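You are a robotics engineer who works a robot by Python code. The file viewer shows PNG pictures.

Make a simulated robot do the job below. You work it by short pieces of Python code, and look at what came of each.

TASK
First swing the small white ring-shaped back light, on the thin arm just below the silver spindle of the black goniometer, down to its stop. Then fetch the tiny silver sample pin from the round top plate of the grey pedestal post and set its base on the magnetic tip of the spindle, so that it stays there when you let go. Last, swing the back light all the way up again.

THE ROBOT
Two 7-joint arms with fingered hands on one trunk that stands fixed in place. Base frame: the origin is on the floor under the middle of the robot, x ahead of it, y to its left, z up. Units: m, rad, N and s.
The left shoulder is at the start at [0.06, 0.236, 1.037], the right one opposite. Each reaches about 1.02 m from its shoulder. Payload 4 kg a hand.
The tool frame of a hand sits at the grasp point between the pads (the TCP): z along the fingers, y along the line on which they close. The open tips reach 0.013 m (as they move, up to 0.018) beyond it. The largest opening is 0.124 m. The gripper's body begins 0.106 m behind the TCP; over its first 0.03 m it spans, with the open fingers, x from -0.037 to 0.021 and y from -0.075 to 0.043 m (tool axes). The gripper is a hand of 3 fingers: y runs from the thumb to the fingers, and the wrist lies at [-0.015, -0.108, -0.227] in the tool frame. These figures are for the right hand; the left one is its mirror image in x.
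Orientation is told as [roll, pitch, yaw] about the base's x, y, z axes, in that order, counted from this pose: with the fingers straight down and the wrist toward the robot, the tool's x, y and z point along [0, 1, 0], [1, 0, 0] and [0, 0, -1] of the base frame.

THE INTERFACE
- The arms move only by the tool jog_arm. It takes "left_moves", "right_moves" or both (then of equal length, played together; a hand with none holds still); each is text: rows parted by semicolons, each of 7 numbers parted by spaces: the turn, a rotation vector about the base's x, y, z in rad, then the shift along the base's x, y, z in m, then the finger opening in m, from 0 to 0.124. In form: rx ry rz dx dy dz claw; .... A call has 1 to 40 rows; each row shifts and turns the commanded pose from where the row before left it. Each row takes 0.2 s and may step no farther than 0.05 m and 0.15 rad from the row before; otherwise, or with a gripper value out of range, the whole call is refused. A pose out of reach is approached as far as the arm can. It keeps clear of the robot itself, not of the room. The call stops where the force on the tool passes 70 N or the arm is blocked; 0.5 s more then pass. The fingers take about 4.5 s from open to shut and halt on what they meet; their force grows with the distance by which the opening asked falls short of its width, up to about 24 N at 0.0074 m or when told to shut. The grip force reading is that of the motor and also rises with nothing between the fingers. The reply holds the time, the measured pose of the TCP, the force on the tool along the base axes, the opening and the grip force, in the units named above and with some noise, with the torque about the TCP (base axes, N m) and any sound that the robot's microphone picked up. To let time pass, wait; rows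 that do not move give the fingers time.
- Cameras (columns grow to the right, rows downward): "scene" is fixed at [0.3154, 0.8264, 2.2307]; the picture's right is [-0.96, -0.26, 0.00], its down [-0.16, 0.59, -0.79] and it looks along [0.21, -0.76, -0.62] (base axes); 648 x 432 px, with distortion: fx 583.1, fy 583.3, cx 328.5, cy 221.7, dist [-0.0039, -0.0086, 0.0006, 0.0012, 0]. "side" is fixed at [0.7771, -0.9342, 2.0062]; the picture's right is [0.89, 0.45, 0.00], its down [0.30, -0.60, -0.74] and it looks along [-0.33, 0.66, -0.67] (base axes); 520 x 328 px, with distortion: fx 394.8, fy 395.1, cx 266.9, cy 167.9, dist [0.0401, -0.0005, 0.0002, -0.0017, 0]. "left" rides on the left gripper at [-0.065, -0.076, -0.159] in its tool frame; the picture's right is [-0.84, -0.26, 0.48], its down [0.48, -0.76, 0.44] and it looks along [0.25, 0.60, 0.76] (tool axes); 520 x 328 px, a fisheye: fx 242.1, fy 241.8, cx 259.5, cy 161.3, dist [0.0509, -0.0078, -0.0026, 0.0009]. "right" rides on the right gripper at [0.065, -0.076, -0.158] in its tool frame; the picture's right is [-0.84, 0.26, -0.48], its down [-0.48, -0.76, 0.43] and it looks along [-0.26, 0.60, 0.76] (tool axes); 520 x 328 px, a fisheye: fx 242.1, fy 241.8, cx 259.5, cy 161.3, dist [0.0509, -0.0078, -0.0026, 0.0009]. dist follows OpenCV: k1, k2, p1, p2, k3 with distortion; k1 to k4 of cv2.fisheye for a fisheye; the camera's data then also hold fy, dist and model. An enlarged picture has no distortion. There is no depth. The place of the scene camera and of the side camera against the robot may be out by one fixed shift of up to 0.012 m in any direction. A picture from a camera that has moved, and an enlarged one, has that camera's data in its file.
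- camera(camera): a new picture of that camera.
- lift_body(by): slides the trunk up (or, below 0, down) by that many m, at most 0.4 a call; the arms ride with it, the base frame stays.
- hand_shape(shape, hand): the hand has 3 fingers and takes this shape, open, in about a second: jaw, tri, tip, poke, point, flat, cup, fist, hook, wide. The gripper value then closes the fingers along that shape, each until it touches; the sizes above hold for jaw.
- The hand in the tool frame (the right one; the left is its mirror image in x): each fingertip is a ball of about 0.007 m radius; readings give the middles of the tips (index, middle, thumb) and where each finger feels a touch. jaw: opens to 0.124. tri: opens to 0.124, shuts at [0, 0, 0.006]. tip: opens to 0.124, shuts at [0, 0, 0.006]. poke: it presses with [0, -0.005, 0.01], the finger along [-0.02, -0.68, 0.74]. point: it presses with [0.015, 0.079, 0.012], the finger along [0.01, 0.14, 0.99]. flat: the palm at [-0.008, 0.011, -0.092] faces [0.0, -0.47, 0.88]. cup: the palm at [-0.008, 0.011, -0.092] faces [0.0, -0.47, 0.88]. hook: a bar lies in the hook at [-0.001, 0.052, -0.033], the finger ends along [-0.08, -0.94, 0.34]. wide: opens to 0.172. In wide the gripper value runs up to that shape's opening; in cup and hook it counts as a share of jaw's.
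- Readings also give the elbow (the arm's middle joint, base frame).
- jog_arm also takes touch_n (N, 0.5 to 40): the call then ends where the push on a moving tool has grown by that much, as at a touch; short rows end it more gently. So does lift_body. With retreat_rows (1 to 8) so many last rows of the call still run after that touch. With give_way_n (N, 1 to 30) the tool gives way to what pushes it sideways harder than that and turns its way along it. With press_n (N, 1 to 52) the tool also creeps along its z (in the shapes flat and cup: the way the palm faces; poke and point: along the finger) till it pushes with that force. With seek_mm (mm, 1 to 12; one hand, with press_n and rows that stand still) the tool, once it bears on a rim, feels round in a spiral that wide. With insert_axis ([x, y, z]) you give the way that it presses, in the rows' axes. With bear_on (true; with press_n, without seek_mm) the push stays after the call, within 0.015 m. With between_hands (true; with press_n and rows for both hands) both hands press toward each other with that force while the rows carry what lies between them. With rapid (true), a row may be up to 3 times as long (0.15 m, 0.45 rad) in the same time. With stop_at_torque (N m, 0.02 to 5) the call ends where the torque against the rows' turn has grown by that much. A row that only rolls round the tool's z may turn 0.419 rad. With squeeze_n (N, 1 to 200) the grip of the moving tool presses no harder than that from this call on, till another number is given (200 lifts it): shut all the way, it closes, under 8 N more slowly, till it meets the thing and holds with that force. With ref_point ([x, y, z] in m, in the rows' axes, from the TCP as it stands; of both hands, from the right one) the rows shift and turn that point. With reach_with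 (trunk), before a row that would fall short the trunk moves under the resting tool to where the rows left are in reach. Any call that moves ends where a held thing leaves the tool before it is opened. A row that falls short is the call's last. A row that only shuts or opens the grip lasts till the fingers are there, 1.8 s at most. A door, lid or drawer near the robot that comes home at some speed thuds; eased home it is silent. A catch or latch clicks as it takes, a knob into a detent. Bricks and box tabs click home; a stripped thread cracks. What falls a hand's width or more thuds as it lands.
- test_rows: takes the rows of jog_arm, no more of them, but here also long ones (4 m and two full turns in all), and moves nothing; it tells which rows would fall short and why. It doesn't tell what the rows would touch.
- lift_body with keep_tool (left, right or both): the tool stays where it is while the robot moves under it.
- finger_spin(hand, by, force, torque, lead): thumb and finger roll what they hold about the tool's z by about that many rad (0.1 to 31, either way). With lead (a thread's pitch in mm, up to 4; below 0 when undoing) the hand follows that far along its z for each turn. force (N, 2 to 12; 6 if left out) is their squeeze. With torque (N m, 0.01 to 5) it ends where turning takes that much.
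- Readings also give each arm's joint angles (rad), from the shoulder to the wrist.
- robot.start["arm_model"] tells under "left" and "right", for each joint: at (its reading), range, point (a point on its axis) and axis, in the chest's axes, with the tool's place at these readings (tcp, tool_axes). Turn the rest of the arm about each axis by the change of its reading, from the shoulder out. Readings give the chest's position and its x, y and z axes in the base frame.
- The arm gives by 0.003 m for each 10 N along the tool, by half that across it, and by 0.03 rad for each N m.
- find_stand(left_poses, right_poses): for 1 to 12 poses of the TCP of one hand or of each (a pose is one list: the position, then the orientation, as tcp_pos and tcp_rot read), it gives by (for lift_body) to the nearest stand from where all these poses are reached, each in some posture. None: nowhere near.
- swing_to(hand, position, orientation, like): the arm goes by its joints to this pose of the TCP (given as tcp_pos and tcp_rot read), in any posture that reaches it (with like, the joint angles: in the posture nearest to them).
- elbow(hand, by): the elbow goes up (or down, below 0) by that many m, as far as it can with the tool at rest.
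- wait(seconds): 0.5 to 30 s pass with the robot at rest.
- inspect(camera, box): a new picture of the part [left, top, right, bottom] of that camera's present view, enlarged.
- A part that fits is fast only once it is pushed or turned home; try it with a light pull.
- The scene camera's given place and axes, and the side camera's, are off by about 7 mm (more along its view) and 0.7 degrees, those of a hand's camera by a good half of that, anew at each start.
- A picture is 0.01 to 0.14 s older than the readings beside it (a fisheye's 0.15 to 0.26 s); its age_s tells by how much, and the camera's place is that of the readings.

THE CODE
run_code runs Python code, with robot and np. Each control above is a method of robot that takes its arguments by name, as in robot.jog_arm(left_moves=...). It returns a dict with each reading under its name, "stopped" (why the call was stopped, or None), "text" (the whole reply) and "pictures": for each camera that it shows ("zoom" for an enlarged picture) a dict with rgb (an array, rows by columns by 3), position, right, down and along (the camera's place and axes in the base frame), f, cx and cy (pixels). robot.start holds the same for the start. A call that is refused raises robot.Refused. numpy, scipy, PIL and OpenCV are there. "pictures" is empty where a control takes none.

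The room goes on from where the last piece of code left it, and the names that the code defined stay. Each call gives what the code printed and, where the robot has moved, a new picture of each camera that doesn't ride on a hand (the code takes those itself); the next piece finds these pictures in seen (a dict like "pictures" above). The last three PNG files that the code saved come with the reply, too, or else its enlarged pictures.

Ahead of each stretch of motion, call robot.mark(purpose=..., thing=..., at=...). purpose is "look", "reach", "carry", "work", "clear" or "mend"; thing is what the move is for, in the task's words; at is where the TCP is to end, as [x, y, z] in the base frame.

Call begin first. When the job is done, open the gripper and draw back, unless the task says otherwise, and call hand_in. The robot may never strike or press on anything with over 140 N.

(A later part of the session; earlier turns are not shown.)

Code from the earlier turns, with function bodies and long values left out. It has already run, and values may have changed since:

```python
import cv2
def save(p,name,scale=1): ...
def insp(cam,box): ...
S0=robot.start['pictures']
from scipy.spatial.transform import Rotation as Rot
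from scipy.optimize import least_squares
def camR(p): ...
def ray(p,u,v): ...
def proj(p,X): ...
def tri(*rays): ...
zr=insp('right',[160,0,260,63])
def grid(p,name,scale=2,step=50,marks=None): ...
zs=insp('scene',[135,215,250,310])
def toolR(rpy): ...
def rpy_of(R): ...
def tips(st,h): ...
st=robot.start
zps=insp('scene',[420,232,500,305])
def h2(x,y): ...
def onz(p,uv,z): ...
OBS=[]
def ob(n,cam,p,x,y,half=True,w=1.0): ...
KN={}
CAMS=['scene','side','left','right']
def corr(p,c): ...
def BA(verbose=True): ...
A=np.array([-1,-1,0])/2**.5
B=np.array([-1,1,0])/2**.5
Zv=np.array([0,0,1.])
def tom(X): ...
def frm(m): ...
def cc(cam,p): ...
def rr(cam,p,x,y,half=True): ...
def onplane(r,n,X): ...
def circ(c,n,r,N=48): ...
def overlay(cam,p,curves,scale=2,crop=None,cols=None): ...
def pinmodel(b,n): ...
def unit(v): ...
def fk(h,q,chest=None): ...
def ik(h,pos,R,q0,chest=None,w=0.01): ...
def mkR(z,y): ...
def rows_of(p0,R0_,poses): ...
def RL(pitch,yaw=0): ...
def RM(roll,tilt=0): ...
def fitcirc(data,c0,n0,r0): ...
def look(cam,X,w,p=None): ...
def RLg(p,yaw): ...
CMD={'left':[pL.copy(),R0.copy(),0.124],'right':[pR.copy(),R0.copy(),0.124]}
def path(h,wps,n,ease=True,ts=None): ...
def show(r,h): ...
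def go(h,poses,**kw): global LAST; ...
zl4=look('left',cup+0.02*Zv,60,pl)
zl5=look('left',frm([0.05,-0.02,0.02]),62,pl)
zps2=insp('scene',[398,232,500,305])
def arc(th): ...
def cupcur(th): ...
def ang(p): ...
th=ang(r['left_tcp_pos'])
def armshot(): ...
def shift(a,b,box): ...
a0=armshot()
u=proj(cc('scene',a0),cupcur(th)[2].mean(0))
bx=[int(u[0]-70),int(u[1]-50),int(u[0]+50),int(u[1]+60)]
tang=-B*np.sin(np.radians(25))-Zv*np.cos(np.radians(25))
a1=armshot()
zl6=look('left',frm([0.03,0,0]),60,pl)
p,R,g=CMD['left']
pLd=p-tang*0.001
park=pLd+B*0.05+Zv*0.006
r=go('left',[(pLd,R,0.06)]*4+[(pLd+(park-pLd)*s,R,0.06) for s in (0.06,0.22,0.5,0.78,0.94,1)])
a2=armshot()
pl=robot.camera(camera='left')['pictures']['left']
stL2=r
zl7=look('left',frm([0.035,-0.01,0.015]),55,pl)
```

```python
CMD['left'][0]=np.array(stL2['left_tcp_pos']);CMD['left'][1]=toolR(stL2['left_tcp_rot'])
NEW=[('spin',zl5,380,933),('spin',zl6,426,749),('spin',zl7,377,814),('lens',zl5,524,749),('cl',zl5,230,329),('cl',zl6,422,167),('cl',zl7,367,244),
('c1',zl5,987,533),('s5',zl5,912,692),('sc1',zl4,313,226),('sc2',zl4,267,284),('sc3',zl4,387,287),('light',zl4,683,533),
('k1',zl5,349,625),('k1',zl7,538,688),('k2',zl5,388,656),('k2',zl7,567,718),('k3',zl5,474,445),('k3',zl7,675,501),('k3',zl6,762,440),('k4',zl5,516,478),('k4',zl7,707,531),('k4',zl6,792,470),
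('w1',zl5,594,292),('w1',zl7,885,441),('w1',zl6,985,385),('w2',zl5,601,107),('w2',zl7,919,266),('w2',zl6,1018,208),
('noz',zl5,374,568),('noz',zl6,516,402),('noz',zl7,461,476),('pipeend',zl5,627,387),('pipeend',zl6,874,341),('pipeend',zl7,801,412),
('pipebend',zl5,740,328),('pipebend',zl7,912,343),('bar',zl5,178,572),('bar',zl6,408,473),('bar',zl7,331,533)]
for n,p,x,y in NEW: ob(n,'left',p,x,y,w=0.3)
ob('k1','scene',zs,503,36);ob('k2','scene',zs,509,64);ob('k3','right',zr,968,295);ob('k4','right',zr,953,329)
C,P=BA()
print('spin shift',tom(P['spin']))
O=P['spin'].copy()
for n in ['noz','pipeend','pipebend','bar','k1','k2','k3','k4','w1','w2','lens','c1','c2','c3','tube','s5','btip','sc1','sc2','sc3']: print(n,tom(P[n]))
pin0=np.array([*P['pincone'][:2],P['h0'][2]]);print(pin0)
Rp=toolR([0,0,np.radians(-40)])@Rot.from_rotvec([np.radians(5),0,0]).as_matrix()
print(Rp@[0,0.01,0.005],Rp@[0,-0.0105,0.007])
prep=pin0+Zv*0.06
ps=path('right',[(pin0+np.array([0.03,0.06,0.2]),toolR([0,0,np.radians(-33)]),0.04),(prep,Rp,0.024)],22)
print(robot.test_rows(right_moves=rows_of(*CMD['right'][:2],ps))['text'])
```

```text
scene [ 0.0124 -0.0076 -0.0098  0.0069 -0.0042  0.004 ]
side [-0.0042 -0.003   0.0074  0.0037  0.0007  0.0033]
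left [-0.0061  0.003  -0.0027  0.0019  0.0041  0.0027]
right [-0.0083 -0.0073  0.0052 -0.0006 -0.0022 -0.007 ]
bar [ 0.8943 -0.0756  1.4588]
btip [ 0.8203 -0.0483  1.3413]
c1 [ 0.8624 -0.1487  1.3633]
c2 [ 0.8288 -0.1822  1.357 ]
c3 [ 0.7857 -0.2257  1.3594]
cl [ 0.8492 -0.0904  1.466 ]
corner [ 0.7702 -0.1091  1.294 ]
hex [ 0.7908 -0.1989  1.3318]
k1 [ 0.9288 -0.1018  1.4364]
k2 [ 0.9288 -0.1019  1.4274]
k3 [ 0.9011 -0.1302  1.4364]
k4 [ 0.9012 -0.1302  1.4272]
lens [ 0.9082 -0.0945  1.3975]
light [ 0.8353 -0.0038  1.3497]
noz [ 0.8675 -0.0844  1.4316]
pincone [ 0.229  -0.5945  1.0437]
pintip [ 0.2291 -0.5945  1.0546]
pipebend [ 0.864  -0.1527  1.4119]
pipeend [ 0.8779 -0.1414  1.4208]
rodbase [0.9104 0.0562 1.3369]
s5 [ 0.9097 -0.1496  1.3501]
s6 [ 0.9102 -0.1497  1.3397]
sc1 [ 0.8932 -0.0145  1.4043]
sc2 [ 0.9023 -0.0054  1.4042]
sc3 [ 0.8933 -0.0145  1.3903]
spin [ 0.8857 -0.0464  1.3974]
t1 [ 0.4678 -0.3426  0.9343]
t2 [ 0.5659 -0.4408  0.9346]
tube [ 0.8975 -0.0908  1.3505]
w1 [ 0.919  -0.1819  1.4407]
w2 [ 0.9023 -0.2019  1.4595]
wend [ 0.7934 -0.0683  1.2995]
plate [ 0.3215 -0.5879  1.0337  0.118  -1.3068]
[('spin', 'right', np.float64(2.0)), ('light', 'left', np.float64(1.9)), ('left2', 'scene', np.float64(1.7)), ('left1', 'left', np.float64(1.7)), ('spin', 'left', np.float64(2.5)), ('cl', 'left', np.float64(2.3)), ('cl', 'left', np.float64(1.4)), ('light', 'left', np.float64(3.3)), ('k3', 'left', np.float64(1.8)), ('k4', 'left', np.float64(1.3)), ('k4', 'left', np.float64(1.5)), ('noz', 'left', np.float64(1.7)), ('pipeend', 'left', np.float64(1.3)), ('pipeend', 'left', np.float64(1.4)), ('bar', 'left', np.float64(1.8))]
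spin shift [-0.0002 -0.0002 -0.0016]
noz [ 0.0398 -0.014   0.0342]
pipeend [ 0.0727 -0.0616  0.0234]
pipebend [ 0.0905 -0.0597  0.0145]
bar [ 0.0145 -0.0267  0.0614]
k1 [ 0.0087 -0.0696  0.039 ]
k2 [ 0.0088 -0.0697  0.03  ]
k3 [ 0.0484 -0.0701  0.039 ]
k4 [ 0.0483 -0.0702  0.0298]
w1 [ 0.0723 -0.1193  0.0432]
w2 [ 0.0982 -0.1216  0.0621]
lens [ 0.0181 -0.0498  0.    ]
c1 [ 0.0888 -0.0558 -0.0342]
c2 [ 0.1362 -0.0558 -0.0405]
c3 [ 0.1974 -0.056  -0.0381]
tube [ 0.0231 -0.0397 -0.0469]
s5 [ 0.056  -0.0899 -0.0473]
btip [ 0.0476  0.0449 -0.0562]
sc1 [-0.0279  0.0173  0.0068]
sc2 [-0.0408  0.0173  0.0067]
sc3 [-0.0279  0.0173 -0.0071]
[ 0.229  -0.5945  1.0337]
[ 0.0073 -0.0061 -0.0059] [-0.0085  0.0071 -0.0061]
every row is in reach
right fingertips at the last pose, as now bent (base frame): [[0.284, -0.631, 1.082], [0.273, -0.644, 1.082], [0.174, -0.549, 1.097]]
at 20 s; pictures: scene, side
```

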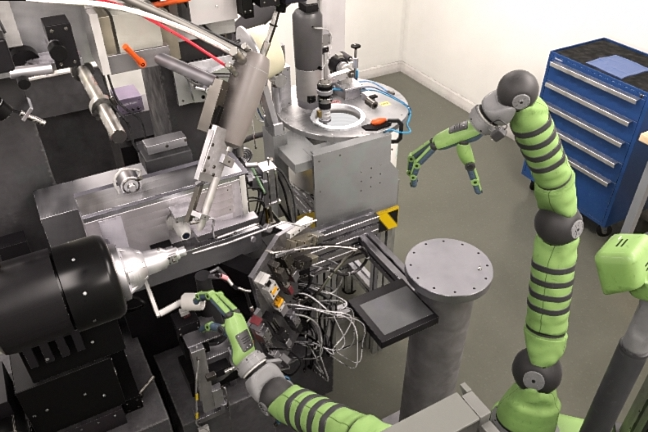

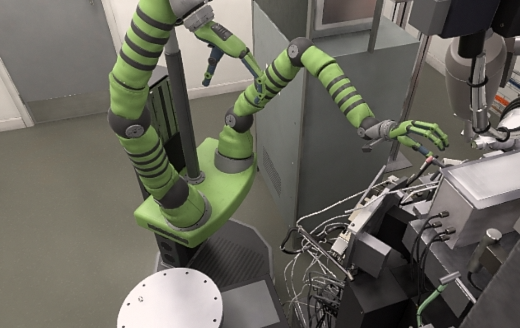

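```python
prep=pin0+Zv*0.046
ps=path('right',[(pin0+np.array([0.025,0.055,0.2]),toolR([0,0,np.radians(-33)]),0.03),(prep,Rp,0.022)],22)
robot.mark(purpose='reach',thing='sample pin',at=(pin0+Zv*0.015).tolist())
r=go('right',ps);stR1=r
pr=robot.camera(camera='right')['pictures']['right']
def ball(p,cam,x,rad=0.007): return circ(x,x-cc(cam,p)['position'],rad)
def views(r,X,extra=[],w=(14,12,30)):
    out={}
    for cam,ww in zip(['scene','side','right'],w):
        out[cam]=look(cam,X,ww)
    return out
V1=views(r,pin0+Zv*0.028,w=(22,22,34))
for cam,n in zip(V1,'abc'):
    z=V1[cam];save(overlay(cam,z,[ball(z,cam,x) for x in tips(r,'right')]+pinmodel(pin0,Zv)),n+'.png')
```

```text
t 25.2 stopped None
 pos [ 0.2274 -0.5921  1.0796] m [ 0.8514  0.0797 -0.3178] rot [0.002, 0.084, -0.697] cmd [ 0.229  -0.5945  1.0797] [ 0.      0.0873 -0.6981]
  right_contact_force [-0.6, 0.0, 0.4]
  right_moment [-0.01, 0.0, 0.02]
  right_finger_gap 0.023
  right_grip_force 0.0
  right_shape jaw
  right_fingertips [[0.008, 0.0175, 0.0051], [-0.0091, 0.0188, 0.0049], [0.0004, -0.019, 0.0078]]
  right_joint angles [0.419, -0.583, -0.405, 2.175, -0.476, 0.717, -0.009]
  right_elbow [-0.1188, -0.2964, 1.388]
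  right joints allow a turn about the tool's z of [2.967, -3.142]
  trunk travel left (down, up) [-0.4, 0.19]
  chest position [0.0022, -0.0012, 1.0367]
at 25 s; pictures: scene, side, a.png, b.png, c.png
```

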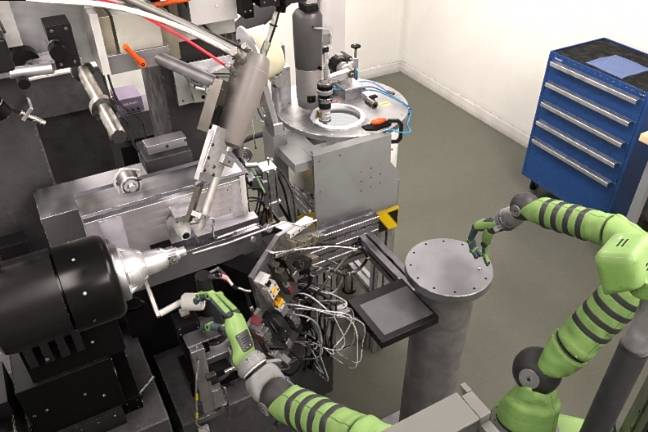

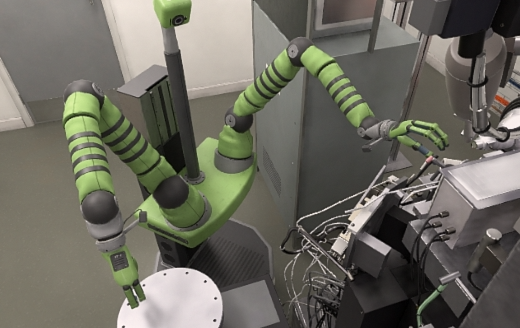

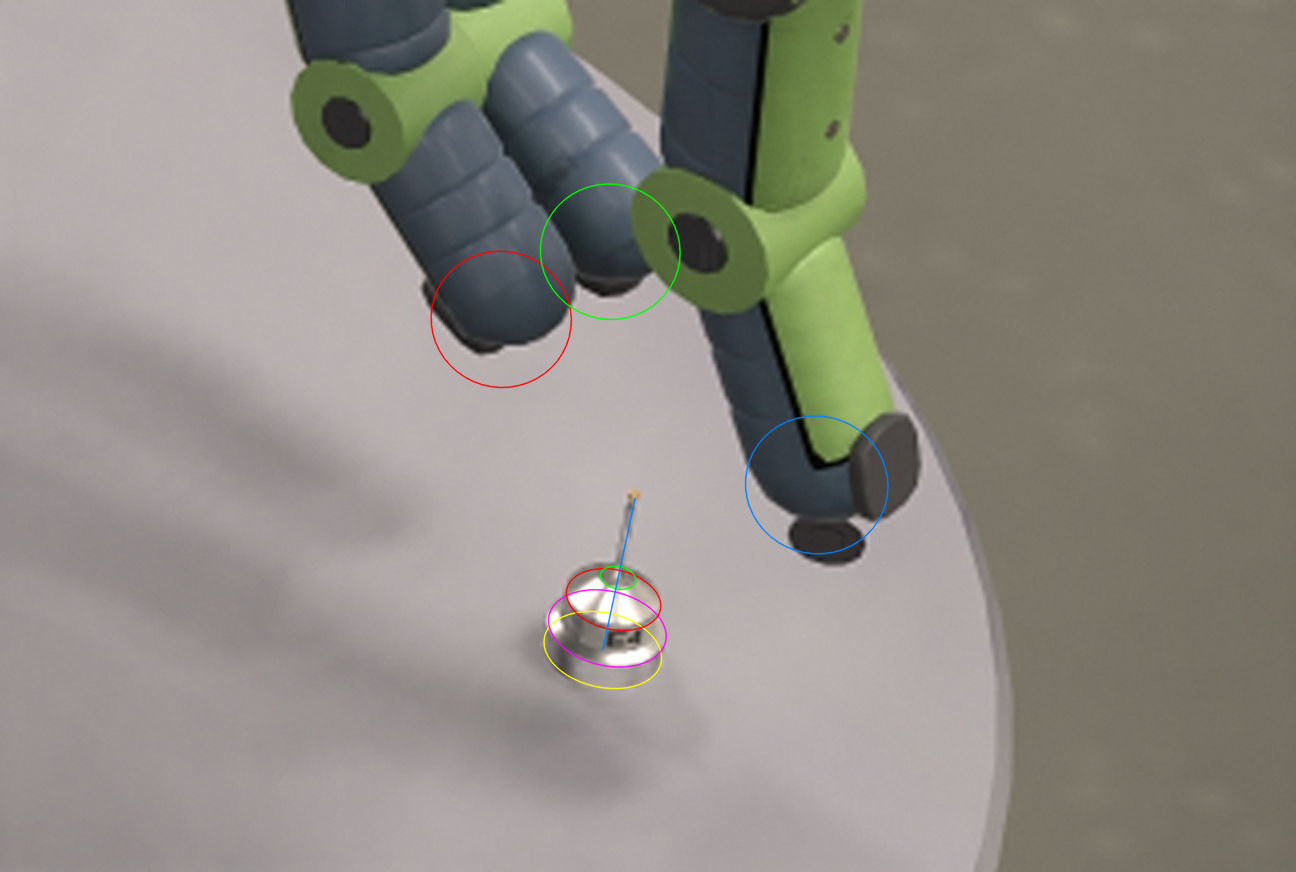

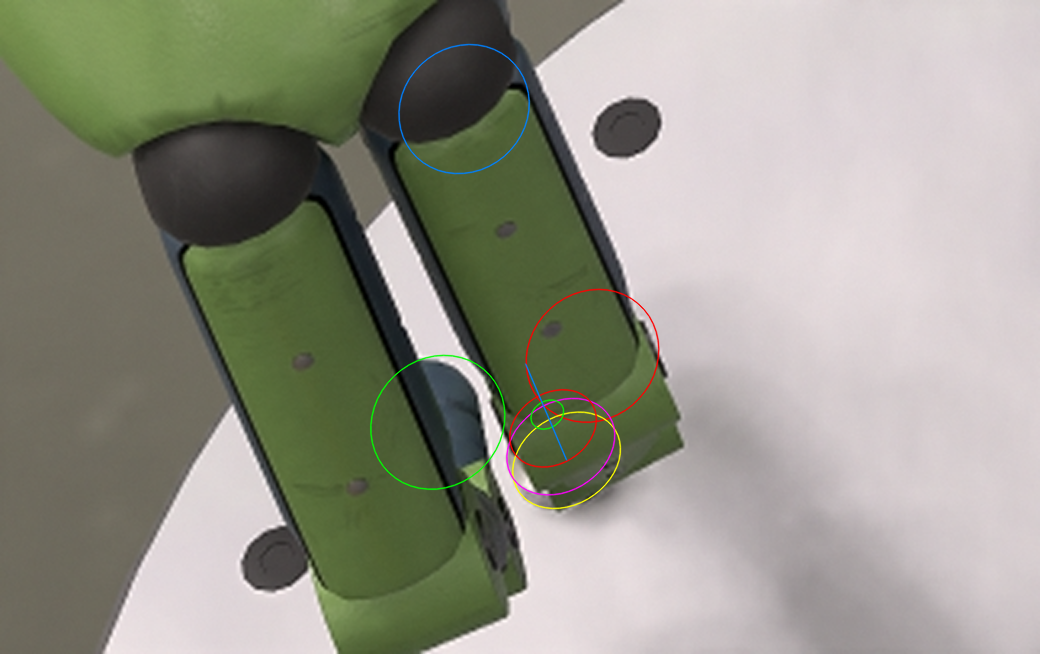

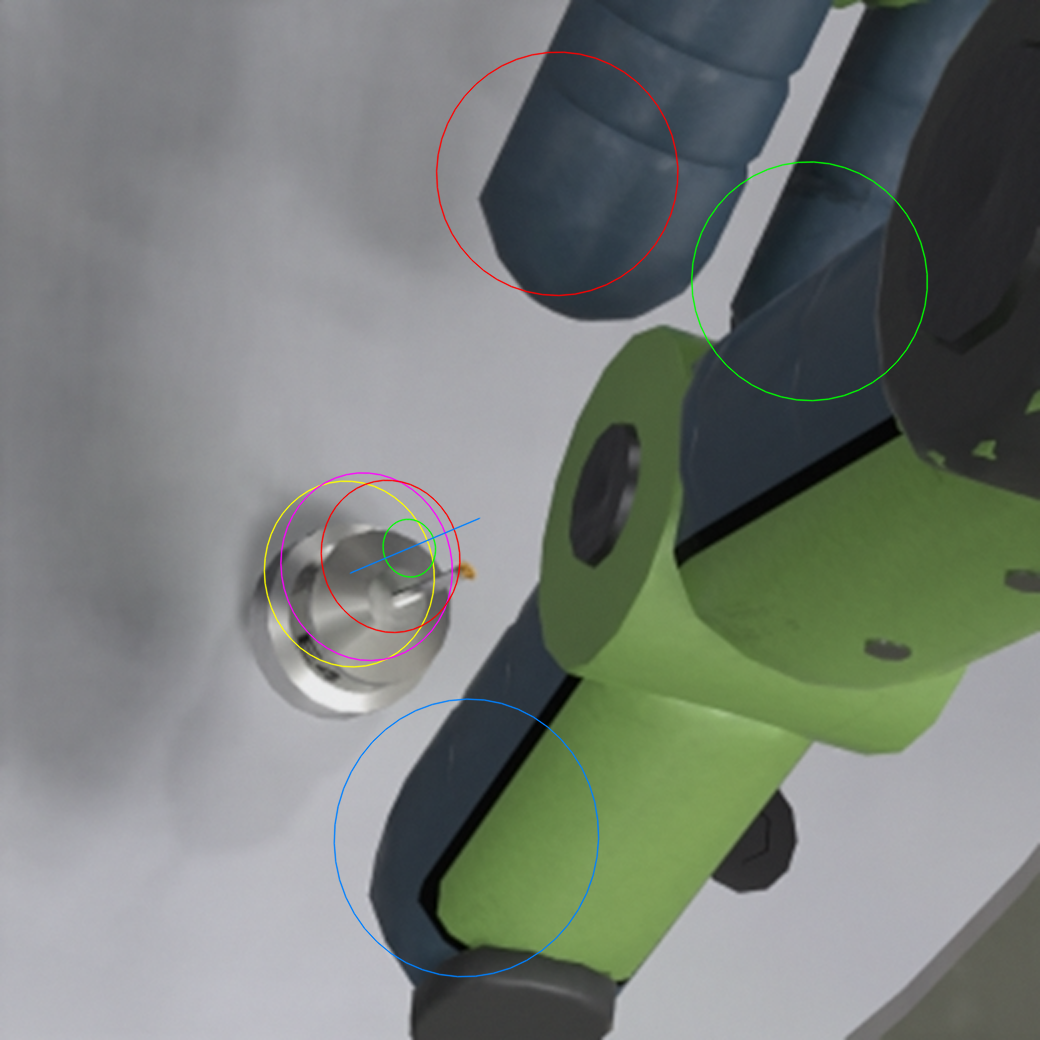

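```python
def blob(z,uv,rad):
    g=cv2.cvtColor(z['rgb'],cv2.COLOR_RGB2GRAY).astype(float);H,W=g.shape
    x0,y0=int(max(0,uv[0]-rad*3.5)),int(max(0,uv[1]-rad*3.5));s=g[y0:int(uv[1]+rad*3.5),x0:int(uv[0]+rad*3.5)]
    if s.size==0: return None
    thr=(np.percentile(s,2)+np.median(s))/2
    n,l,stt,cen=cv2.connectedComponentsWithStats((s<thr).astype(np.uint8))
    best=None
    for i in range(1,n):
        a=stt[i,4]
        if 0.35*np.pi*rad**2<a<1.8*np.pi*rad**2 and stt[i,0]>0 and stt[i,1]>0 and stt[i,0]+stt[i,2]<s.shape[1] and stt[i,1]+stt[i,3]<s.shape[0] and a>0.68*stt[i,2]*stt[i,3]:
            best=(cen[i]+[x0,y0],a)
    return best
HO=[];th_=[]
for i in range(12):
    X=P['h%d'%i];c=proj(cc('right',pr),X)
    if 15<c[0]<505 and 15<c[1]<313:
        z=look('right',X,22,pr);q=cc('right',z);uv=proj(q,X);rad=0.0037*z['f']/((X-q['position'])@q['along'])
        b=blob(z,uv,rad);print(i,c,uv,b)
        im=z['rgb'].copy()
        if b: HO.append((i,z,b[0]));cv2.circle(im,tuple(int(v) for v in b[0]),3,(255,0,0),-1)
        th_.append(cv2.resize(im,(260,260)))
while len(th_)%4: th_.append(th_[0]*0)
save(np.vstack([np.hstack(th_[i:i+4]) for i in range(0,len(th_),4)]),'a.png');save(pr,'b.png',2)
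HS=[]
for i in range(12):
    X=P['h%d'%i];q=cc('scene',zps2);uv=proj(q,X);b=blob(zps2,uv,0.0037*zps2['f']/((X-q['position'])@q['along']));print(i,uv,b)
    if b: HS.append((i,b[0]))
zh=look('scene',pin0+Zv*0.11,50);grid(zh,'c.png')
print([ (z['position']) for i,z,b in HO])
```

```text
0 [282.4872 106.6135] [259.6793 261.4725] (array([251.1983, 283.8423]), np.int32(1306))
1 [299.2502 148.3908] [258.5037 264.8574] None
2 [295.5225 194.0194] [251.7706 255.8275] None
3 [265.7531 234.342 ] [256.2461 256.4811] None
4 [209.219  253.8596] [270.8218 246.9338] (array([261.6053, 281.9947]), np.int32(4756))
5 [141.6654 235.8968] [274.5042 244.2262] (array([260.5653, 283.1321]), np.int32(6508))
6 [ 95.4405 182.8765] [286.6715 247.6631] (array([271.8896, 283.5358]), np.int32(5931))
7 [ 89.8659 121.535 ] [282.2461 269.2993] (array([269.4676, 300.3086]), np.int32(4151))
8 [117.3356  76.0603] [287.2734 279.4908] (array([276.3677, 309.5484]), np.int32(3016))
9 [161.1608  54.5112] [279.2229 273.4621] (array([268.3378, 303.3465]), np.int32(2303))
10 [208.3073  55.3134] [272.7181 276.5477] (array([262.5123, 303.1896]), np.int32(1661))
11 [250.5784  74.149 ] [258.5394 268.9854] (array([248.9654, 292.8794]), np.int32(1360))
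0 [290.4339  53.3309] (array([290.0577,  53.9808]), np.int32(104))
1 [403.7929  73.0266] (array([403.4118,  73.1176]), np.int32(102))
2 [498.9345 125.6604] (array([498.5, 125.5]), np.int32(112))
3 [551.1807 199.8464] (array([550.876 , 199.5702]), np.int32(121))
4 [543.3653 277.25  ] (array([543.1128, 277.1053]), np.int32(133))
5 [473.2844 335.7933] (array([473.0652, 335.942 ]), np.int32(138))
6 [358.7959 356.7158] (array([358.5315, 357.2517]), np.int32(143))
7 [234.2965 332.8609] (array([234.1071, 333.9214]), np.int32(140))
8 [137.5345 272.3371] (array([137.2154, 273.5846]), np.int32(130))
9 [ 94.7803 194.419 ] (array([ 94.2602, 195.7154]), np.int32(123))
10 [113.7195 121.1579] (array([113.375 , 122.3661]), np.int32(112))
11 [185.4487  70.5057] (array([185.0374,  71.4673]), np.int32(107))
[array([ 0.2205, -0.5039,  1.2441]), array([ 0.2205, -0.5039,  1.2441]), array([ 0.2205, -0.5039,  1.2441]), array([ 0.2205, -0.5039,  1.2441]), array([ 0.2205, -0.5039,  1.2441]), array([ 0.2205, -0.5039,  1.2441]), array([ 0.2205, -0.5039,  1.2441]), array([ 0.2205, -0.5039,  1.2441]), array([ 0.2205, -0.5039,  1.2441])]
at 25 s; pictures: a.png, b.png, c.png
```

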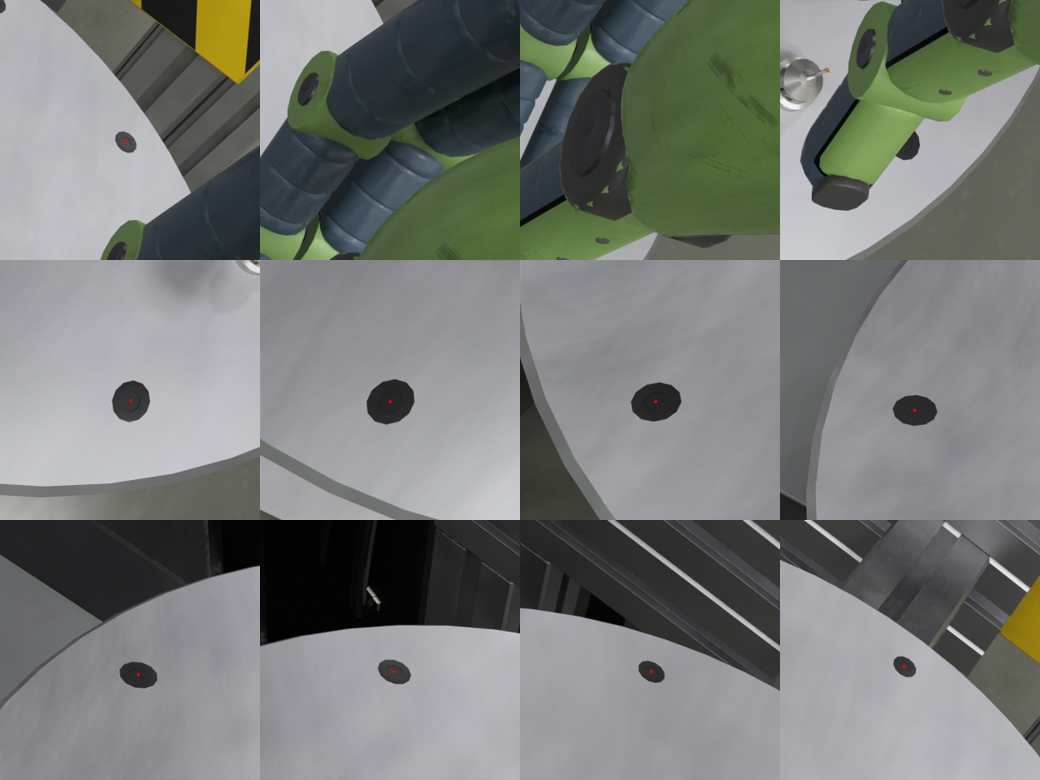

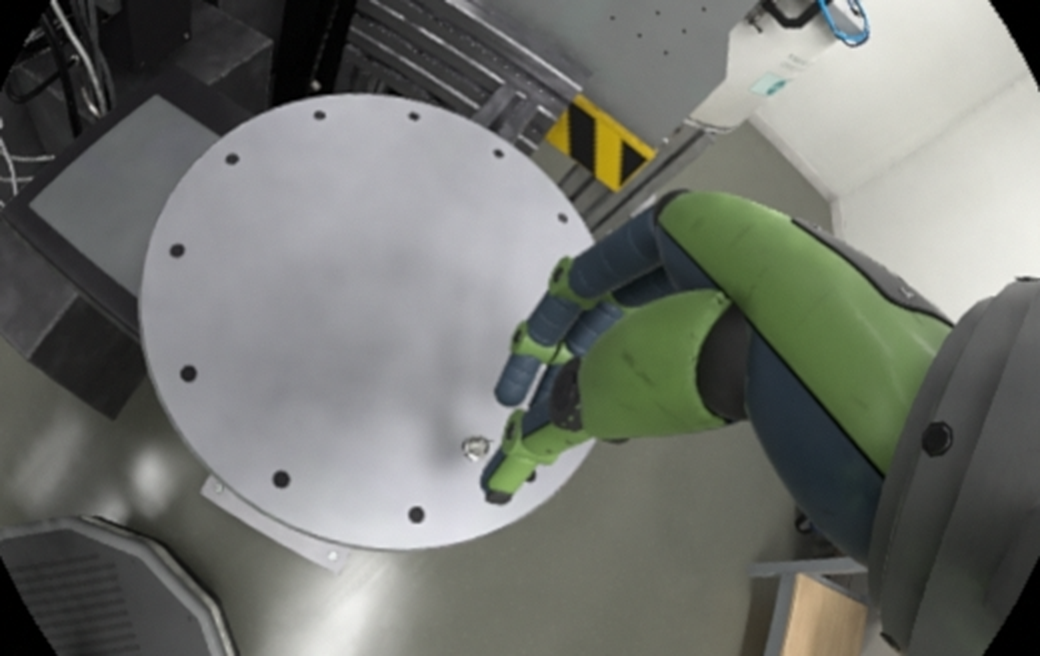

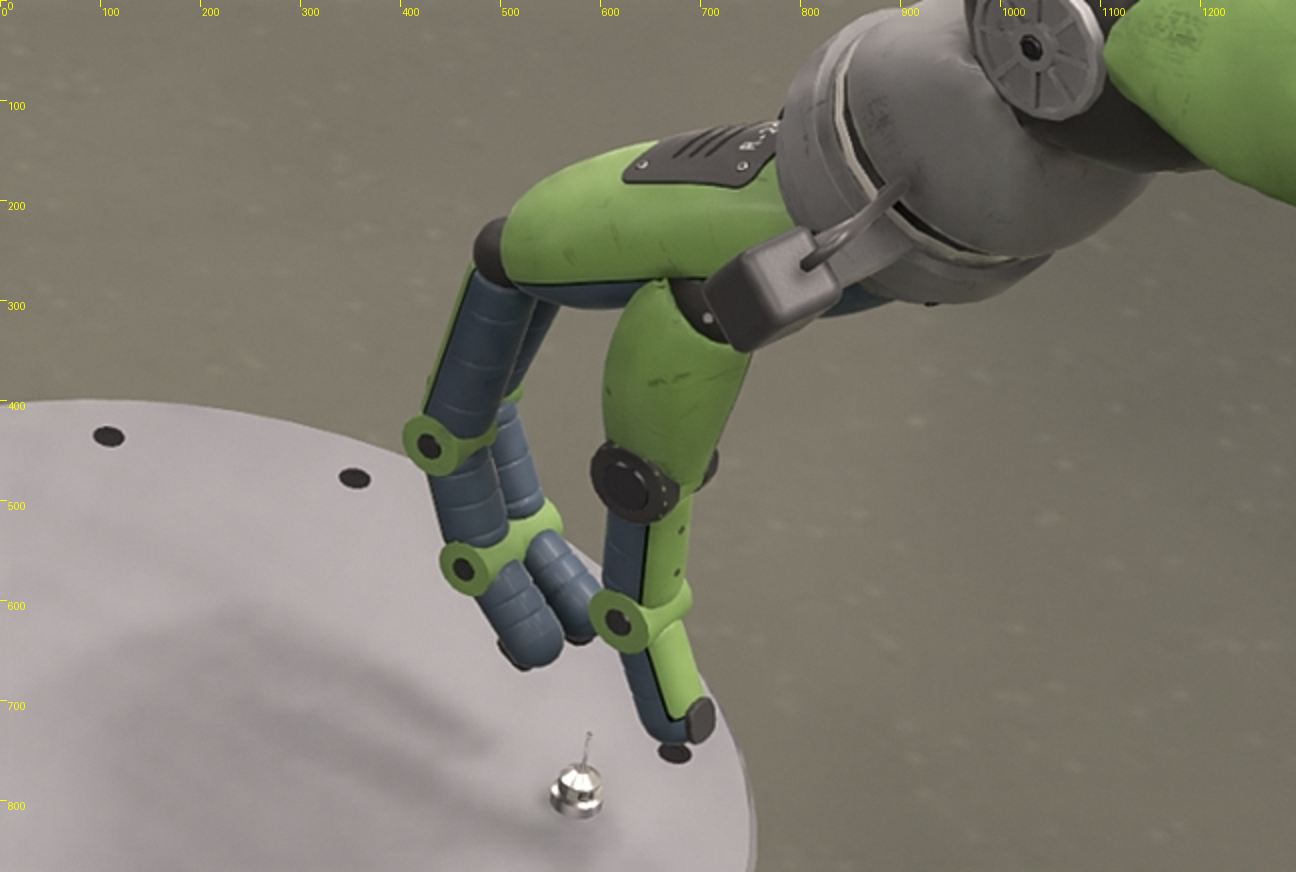

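```python
OBS[:]=[o for o in OBS if not(o[2] is zps)]
for i,b in HS: ob('h%d'%i,'scene',zps2,*b,half=False,w=2)
for i,z,b in HO: ob('h%d'%i,'right',z,*b,half=False,w=1)
ob('pintip','right',V1['right'],467,571,w=.6);ob('pincone','right',V1['right'],397,599,w=.6)
for n,a,b,w in [('R1_0',(507,277),(604,198),.3),('R1_2',(820,450),(503,875),.15),('ip',(698,243),(603,494),.6),('ts1',(832,129),(887,649),.6),('ts2',(841,33),(1028,581),.4)]:
    ob(n,'scene',V1['scene'],*a,w=2);ob(n,'right',V1['right'],*b,w=w)
ob('R1_1','scene',V1['scene'],613,214)
def pkey(cam,p): return (cam,)+tuple(np.round(p['position'],4))
TIP={}
for h in ['left','right']:
    for i,x in enumerate(tips(st,h)): TIP[h+str(i)]=(pkey(h,S0[h]),x)
for i,x in enumerate(tips(stR1,'right')): TIP['R1_%d'%i]=(pkey('right',pr),x)
DP={}
def dpose(p,d):
    q=dict(p);Rr=Rot.from_rotvec(d[:3]).as_matrix();q['position']=p['position']+d[3:]
    q['right'],q['down'],q['along']=(Rr@camR(p)).T;return q
def cc(cam,p):
    k=pkey(cam,p)
    return corr(dpose(p,DP[k]) if k in DP else p,C[cam])
def BA2():
    global C,P,DP
    ish=lambda n:n[0]=='h' and n[1:].isdigit()
    names=sorted({o[0] for o in OBS if not ish(o[0])})
    keys=sorted({pkey(o[1],o[2]) for o in OBS if o[1] in('left','right')})
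    X0=[TIP[n][1] if n in TIP else tri(*[ray(cc(o[1],o[2]),*o[3]) for o in OBS if o[0]==n])[0] for n in names]
    nk=len(keys);x0=np.r_[np.ravel([C[c] for c in CAMS]),[0.3215,-0.5879,1.0337,0.118,-1.3068],np.zeros(6*nk),np.ravel(X0)]
    pos=np.array([o[2]['position'] for o in OBS]);Rc=np.array([camR(o[2]) for o in OBS]);dl=np.array([np.linalg.solve(camR(o[2]),ray(o[2],*o[3])[1]) for o in OBS])
    ci=np.array([CAMS.index(o[1]) for o in OBS]);ki=np.array([keys.index(pkey(o[1],o[2])) if o[1] in('left','right') else nk for o in OBS])
    alln=names+['h%d'%i for i in range(12)];ni=np.array([alln.index(o[0]) for o in OBS])
    w=np.array([o[4]*((0.2 if o[1] in('left','right') else 0.7) if o[0] in KN else 1) for o in OBS])
    def un(x):
        cx,cy,cz,r_,a=x[24:29];an=a-np.arange(12)*np.pi/6
        return x[:24].reshape(4,6),np.vstack([x[29:29+6*nk].reshape(-1,6),np.zeros(6)]),np.vstack([x[29+6*nk:].reshape(-1,3),np.c_[cx+r_*np.cos(an),cy+r_*np.sin(an),np.full(12,cz)]])
    def res(x):
        c,d,X=un(x);Rd=Rot.from_rotvec(d[:,:3]).as_matrix();Rq=Rd[ki]@Rc
        o=pos+d[ki,3:]+np.einsum('nij,nj->ni',Rq,c[ci,3:]);dd=np.einsum('nij,nj->ni',Rq@Rot.from_rotvec(c[:,:3]).as_matrix()[ci],dl)
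        v=X[ni]-o;e=np.cross(dd,v)/np.linalg.norm(v,axis=1)[:,None]/0.0005*w[:,None]
        out=[e.ravel(),(c/np.array([[.012]*3+[.01]*3]*2+[[.006]*3+[.003]*3]*2)).ravel(),(d[:-1]/([.002]*3+[.001]*3)).ravel()]
        for n,(k,xx) in TIP.items():
            if n in names:
                j=keys.index(k);pc=np.array(k[1:]);out.append((X[names.index(n)]-(pc+d[j,3:]+Rd[j]@(xx-pc)))/0.0012)
        return np.concatenate(out)
    s=least_squares(res,x0,loss='soft_l1',x_scale=0.01);c,d,X=un(s.x);r=s.fun
    C=dict(zip(CAMS,c));DP=dict(zip(keys,d));P=dict(zip(alln,X))
    for k in C: print(k,C[k])
    for k in DP: print(k[0],np.array(k[1:]),DP[k])
    print([(o[0],o[1],round(float(np.linalg.norm(r[3*i:3*i+3])),1)) for i,o in enumerate(OBS) if np.linalg.norm(r[3*i:3*i+3])>1.2])
BA2()
for n in TIP: print(n,P[n]-TIP[n][1])
pin0=np.array([*P['pincone'][:2],P['h0'][2]]);print('pin',pin0,P['pincone'],P['pintip'],'spin',P['spin'])
Rm=toolR(stR1['right_tcp_rot']);pm=np.array(stR1['right_tcp_pos'])
for n in ['R1_0','R1_1','R1_2','ip','ts1','pincone']: print(n,P[n]-pin0,(P[n]-pm)@Rm)
for cam,n in zip(V1,'abc'):
    z=V1[cam];save(overlay(cam,z,[ball(z,cam,P['R1_%d'%i]) for i in range(3)]+pinmodel(pin0,Zv)),n+'.png')
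```

```text
scene [ 0.0115 -0.0075 -0.0058  0.0068 -0.0047  0.0031]
side [-0.0049  0.0011  0.0069  0.      0.      0.0045]
left [-0.0015  0.0019 -0.0007  0.0021  0.005   0.004 ]
right [-0.0052 -0.0058  0.0094 -0.0021 -0.0024 -0.0062]
left [0.4207 0.0957 1.6521] [ 0.0002 -0.0009 -0.0006 -0.      0.0006 -0.0003]
left [0.6177 0.035  1.4027] [-0.0004  0.0004  0.0008  0.0006 -0.0005  0.0002]
left [0.6446 0.0444 1.2289] [ 0.0003  0.0006 -0.0001  0.0004 -0.0003 -0.0001]
left [0.6801 0.0111 1.2234] [-0.0001 -0.0007 -0.0002 -0.0009  0.0005  0.0002]
right [ 0.2205 -0.5039  1.2441] [ 0.0001 -0.0017 -0.      0.0007 -0.0001  0.    ]
right [ 0.2784 -0.2007  1.6865] [-0.0004  0.0021 -0.0005 -0.0009 -0.0001  0.0001]
[('spin', 'right', 2.0), ('light', 'left', 1.7), ('left2', 'scene', 1.3), ('light', 'left', 2.2)]
left0 [-0.0002  0.0004  0.    ]
left1 [0.0009 0.0009 0.0005]
left2 [ 0.001   0.0011 -0.0009]
right0 [-0.0014  0.001  -0.0005]
right1 [-0.0004  0.0004 -0.0009]
right2 [-0.0008  0.0008 -0.0013]
R1_0 [-0.0002 -0.0008  0.0012]
R1_1 [ 0.0002 -0.0004  0.0005]
R1_2 [-0.0001 -0.0002  0.0004]
pin [ 0.2287 -0.5927  1.0315] [ 0.2287 -0.5927  1.0416] [ 0.2287 -0.5928  1.0524] spin [ 0.886  -0.0467  1.398 ]
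R1_0 [ 0.0167 -0.005   0.0428] [0.0073 0.0178 0.0039]
R1_1 [ 0.0071 -0.0185  0.0421] [-0.0093  0.0192  0.0044]
R1_2 [-0.0162  0.0133  0.0424] [ 0.0002 -0.019   0.0073]
ip [-0.0001  0.0138  0.067 ] [ 0.0109 -0.0091 -0.0181]
ts1 [-0.0108  0.0106  0.0819] [ 0.0016 -0.0165 -0.0325]
pincone [0.     0.     0.0101] [0.0003 0.0046 0.0378]
at 25 s; pictures: a.png, b.png, c.png
```

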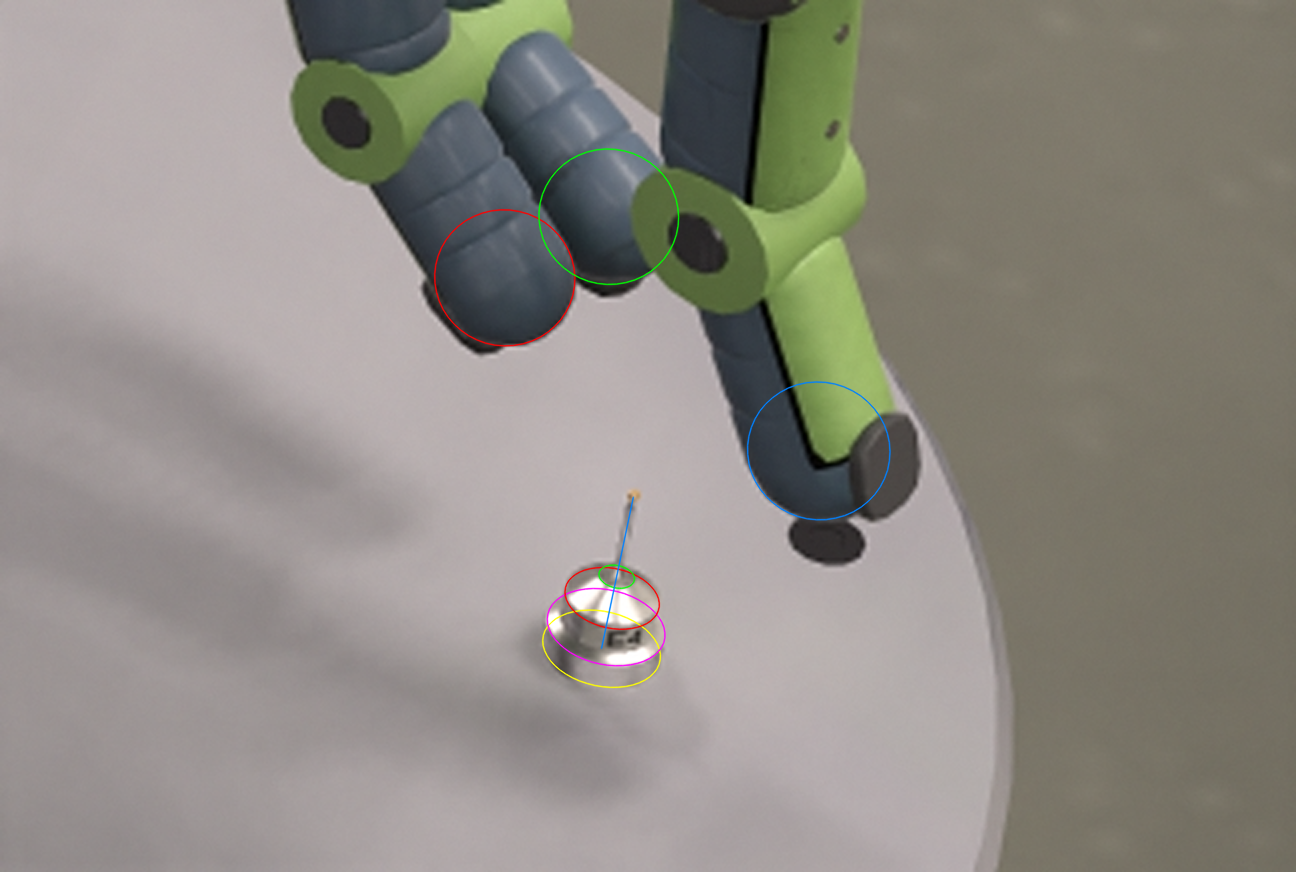

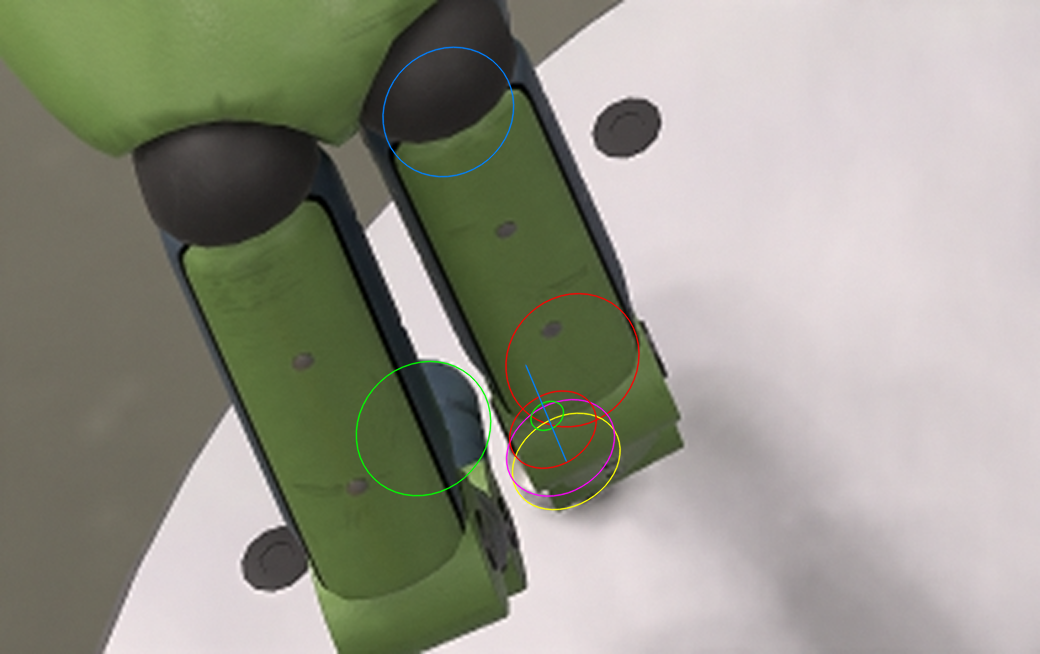

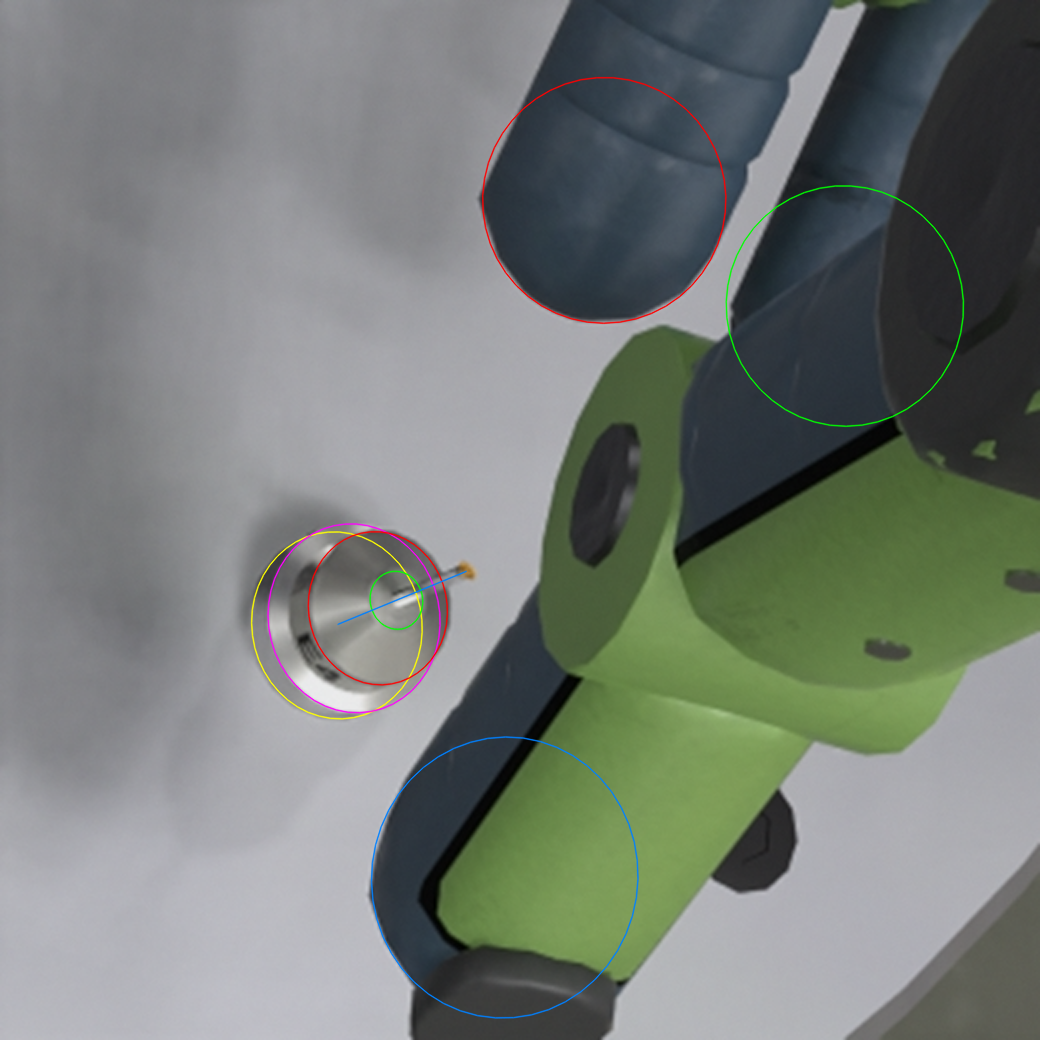

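```python
O=P['spin'].copy()
zz=look('left',O,14);print(zz['position'],zl7['position'],zz['f'])
k=pkey('left',zl7)
DP[pkey('left',zz)]=DP[k]
cu=[circ(O,A,0.0108),circ(O,A,0.007),circ(O-A*0.002,A,0.007),circ(O-A*0.002,A,0.0108)]
save(np.hstack([overlay('left',zz,cu,2,(110,110,410,410)),overlay('left',zz,[],2,(110,110,410,410))]),'a.png')
z2_=look('side',O,8)
save(np.hstack([overlay('side',z2_,cu,2,(110,10,410,310)),overlay('side',z2_,[],2,(110,10,410,310))]),'b.png')
```

```text
[0.6445 0.0445 1.2291] [0.6446 0.0444 1.2289] 1939.8
at 25 s; pictures: a.png, b.png
```

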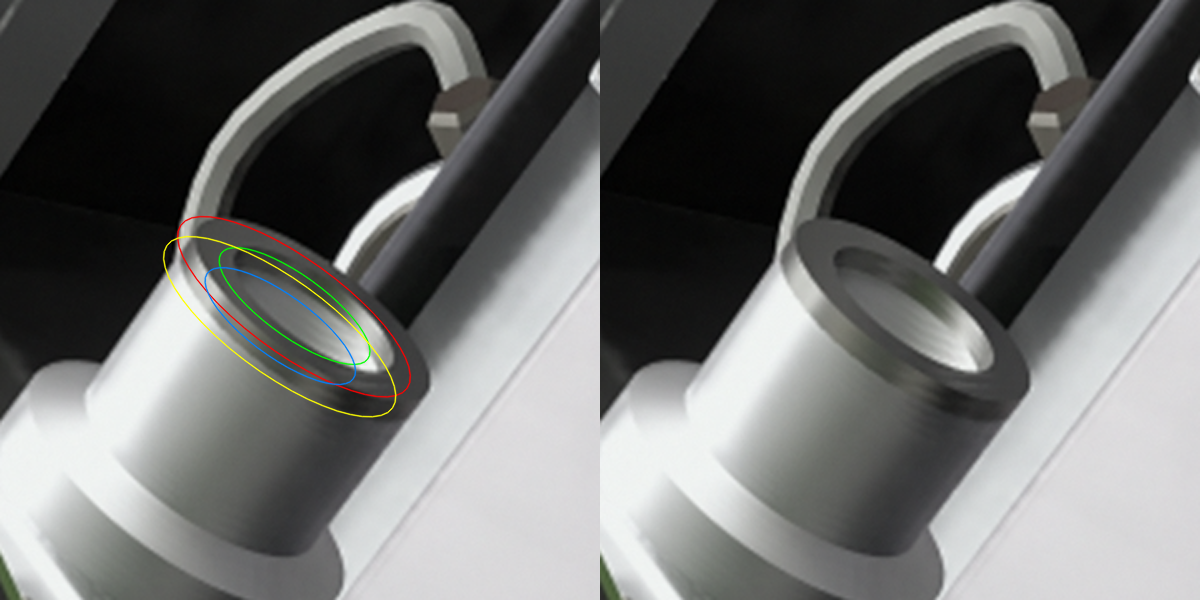

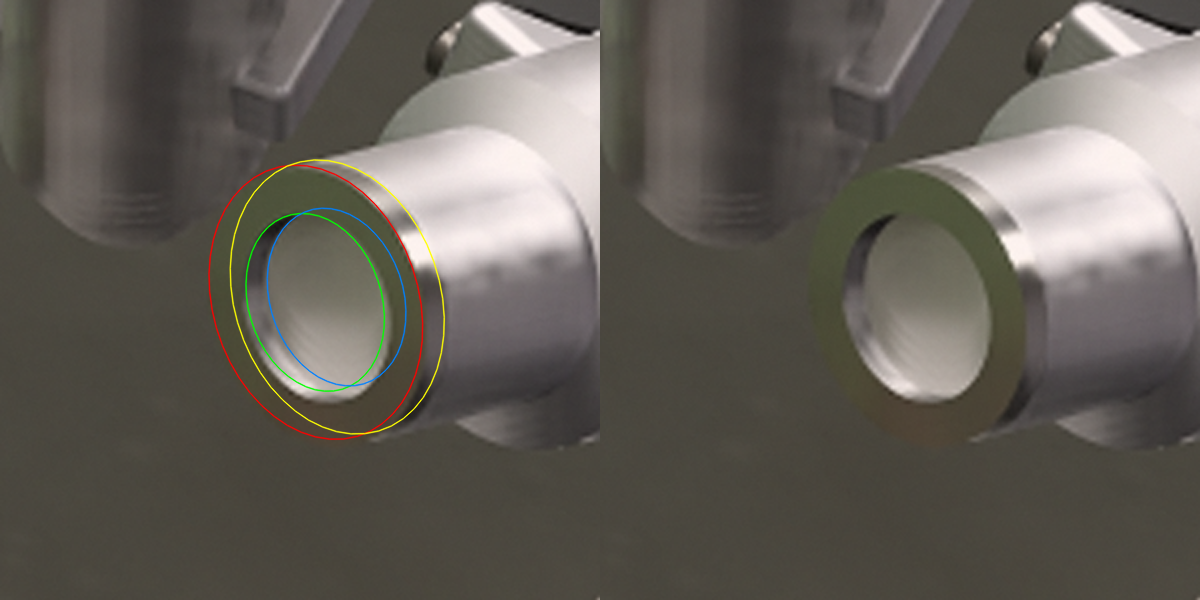

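```python
Rp2=toolR([0,0,np.radians(-40)])@Rot.from_rotvec([np.radians(1.5),0,0]).as_matrix()
offR=CMD['right'][0]-pm;print(offR)
tgt=pin0+Zv*0.0084-Rp2@[-0.001,0.0022,0.007]+offR
ps=path('right',[(tgt+Zv*0.016,Rp2,0.015),(tgt,Rp2,0.014)],8)
r=go('right',ps);stR2=r
V2=views(r,pin0+Zv*0.014,w=(14,14,22))
def show3(V,curf,name='a.png',cams=('scene','right')):
    ims=[]
    for cam in cams:
        z=V[cam];H,W=z['rgb'].shape[:2];s=min(H,W)
        im=overlay(cam,z,curf(z,cam),2,((W-s)//2,0,(W-s)//2+s,s));ims.append(cv2.resize(im,(700,700),interpolation=cv2.INTER_AREA))
    save(np.hstack(ims),name)
for cam,n in zip(['scene','right'],'ab'):
    z=V2[cam];save(overlay(cam,z,[ball(z,cam,x) for x in tips(r,'right')]+pinmodel(pin0,Zv)),n+'.png')
print(tips(r,'right')-pin0)
```

```text
[ 0.0016 -0.0024  0.0001]
t 27.1 stopped None
 pos [ 0.2275 -0.5917  1.0483] m [ 0.851   0.0802 -0.3497] rot [-0.002, 0.028, -0.696] cmd [ 0.2293 -0.593   1.0471] [ 0.      0.0262 -0.6981]
  right_contact_force [0.1, 0.3, 0.7]
  right_moment [-0.02, 0.02, 0.01]
  right_finger_gap 0.0156
  right_grip_force 0.0
  right_shape jaw
  right_fingertips [[0.0076, 0.0141, 0.0054], [-0.0084, 0.0138, 0.0042], [0.0006, -0.015, 0.0079]]
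  right_joint angles [0.436, -0.59, -0.443, 2.276, -0.511, 0.559, -0.005]
  right_elbow [-0.1182, -0.2945, 1.3838]
  right joints allow a turn about the tool's z of [2.967, -3.316]
  trunk travel left (down, up) [-0.4, 0.19]
  chest position [0.0022, -0.0012, 1.0367]
[[ 0.0144 -0.0021  0.011 ]
 [ 0.0039 -0.0142  0.0123]
 [-0.0125  0.0112  0.0094]]
at 27 s; pictures: scene, side, a.png, b.png
```

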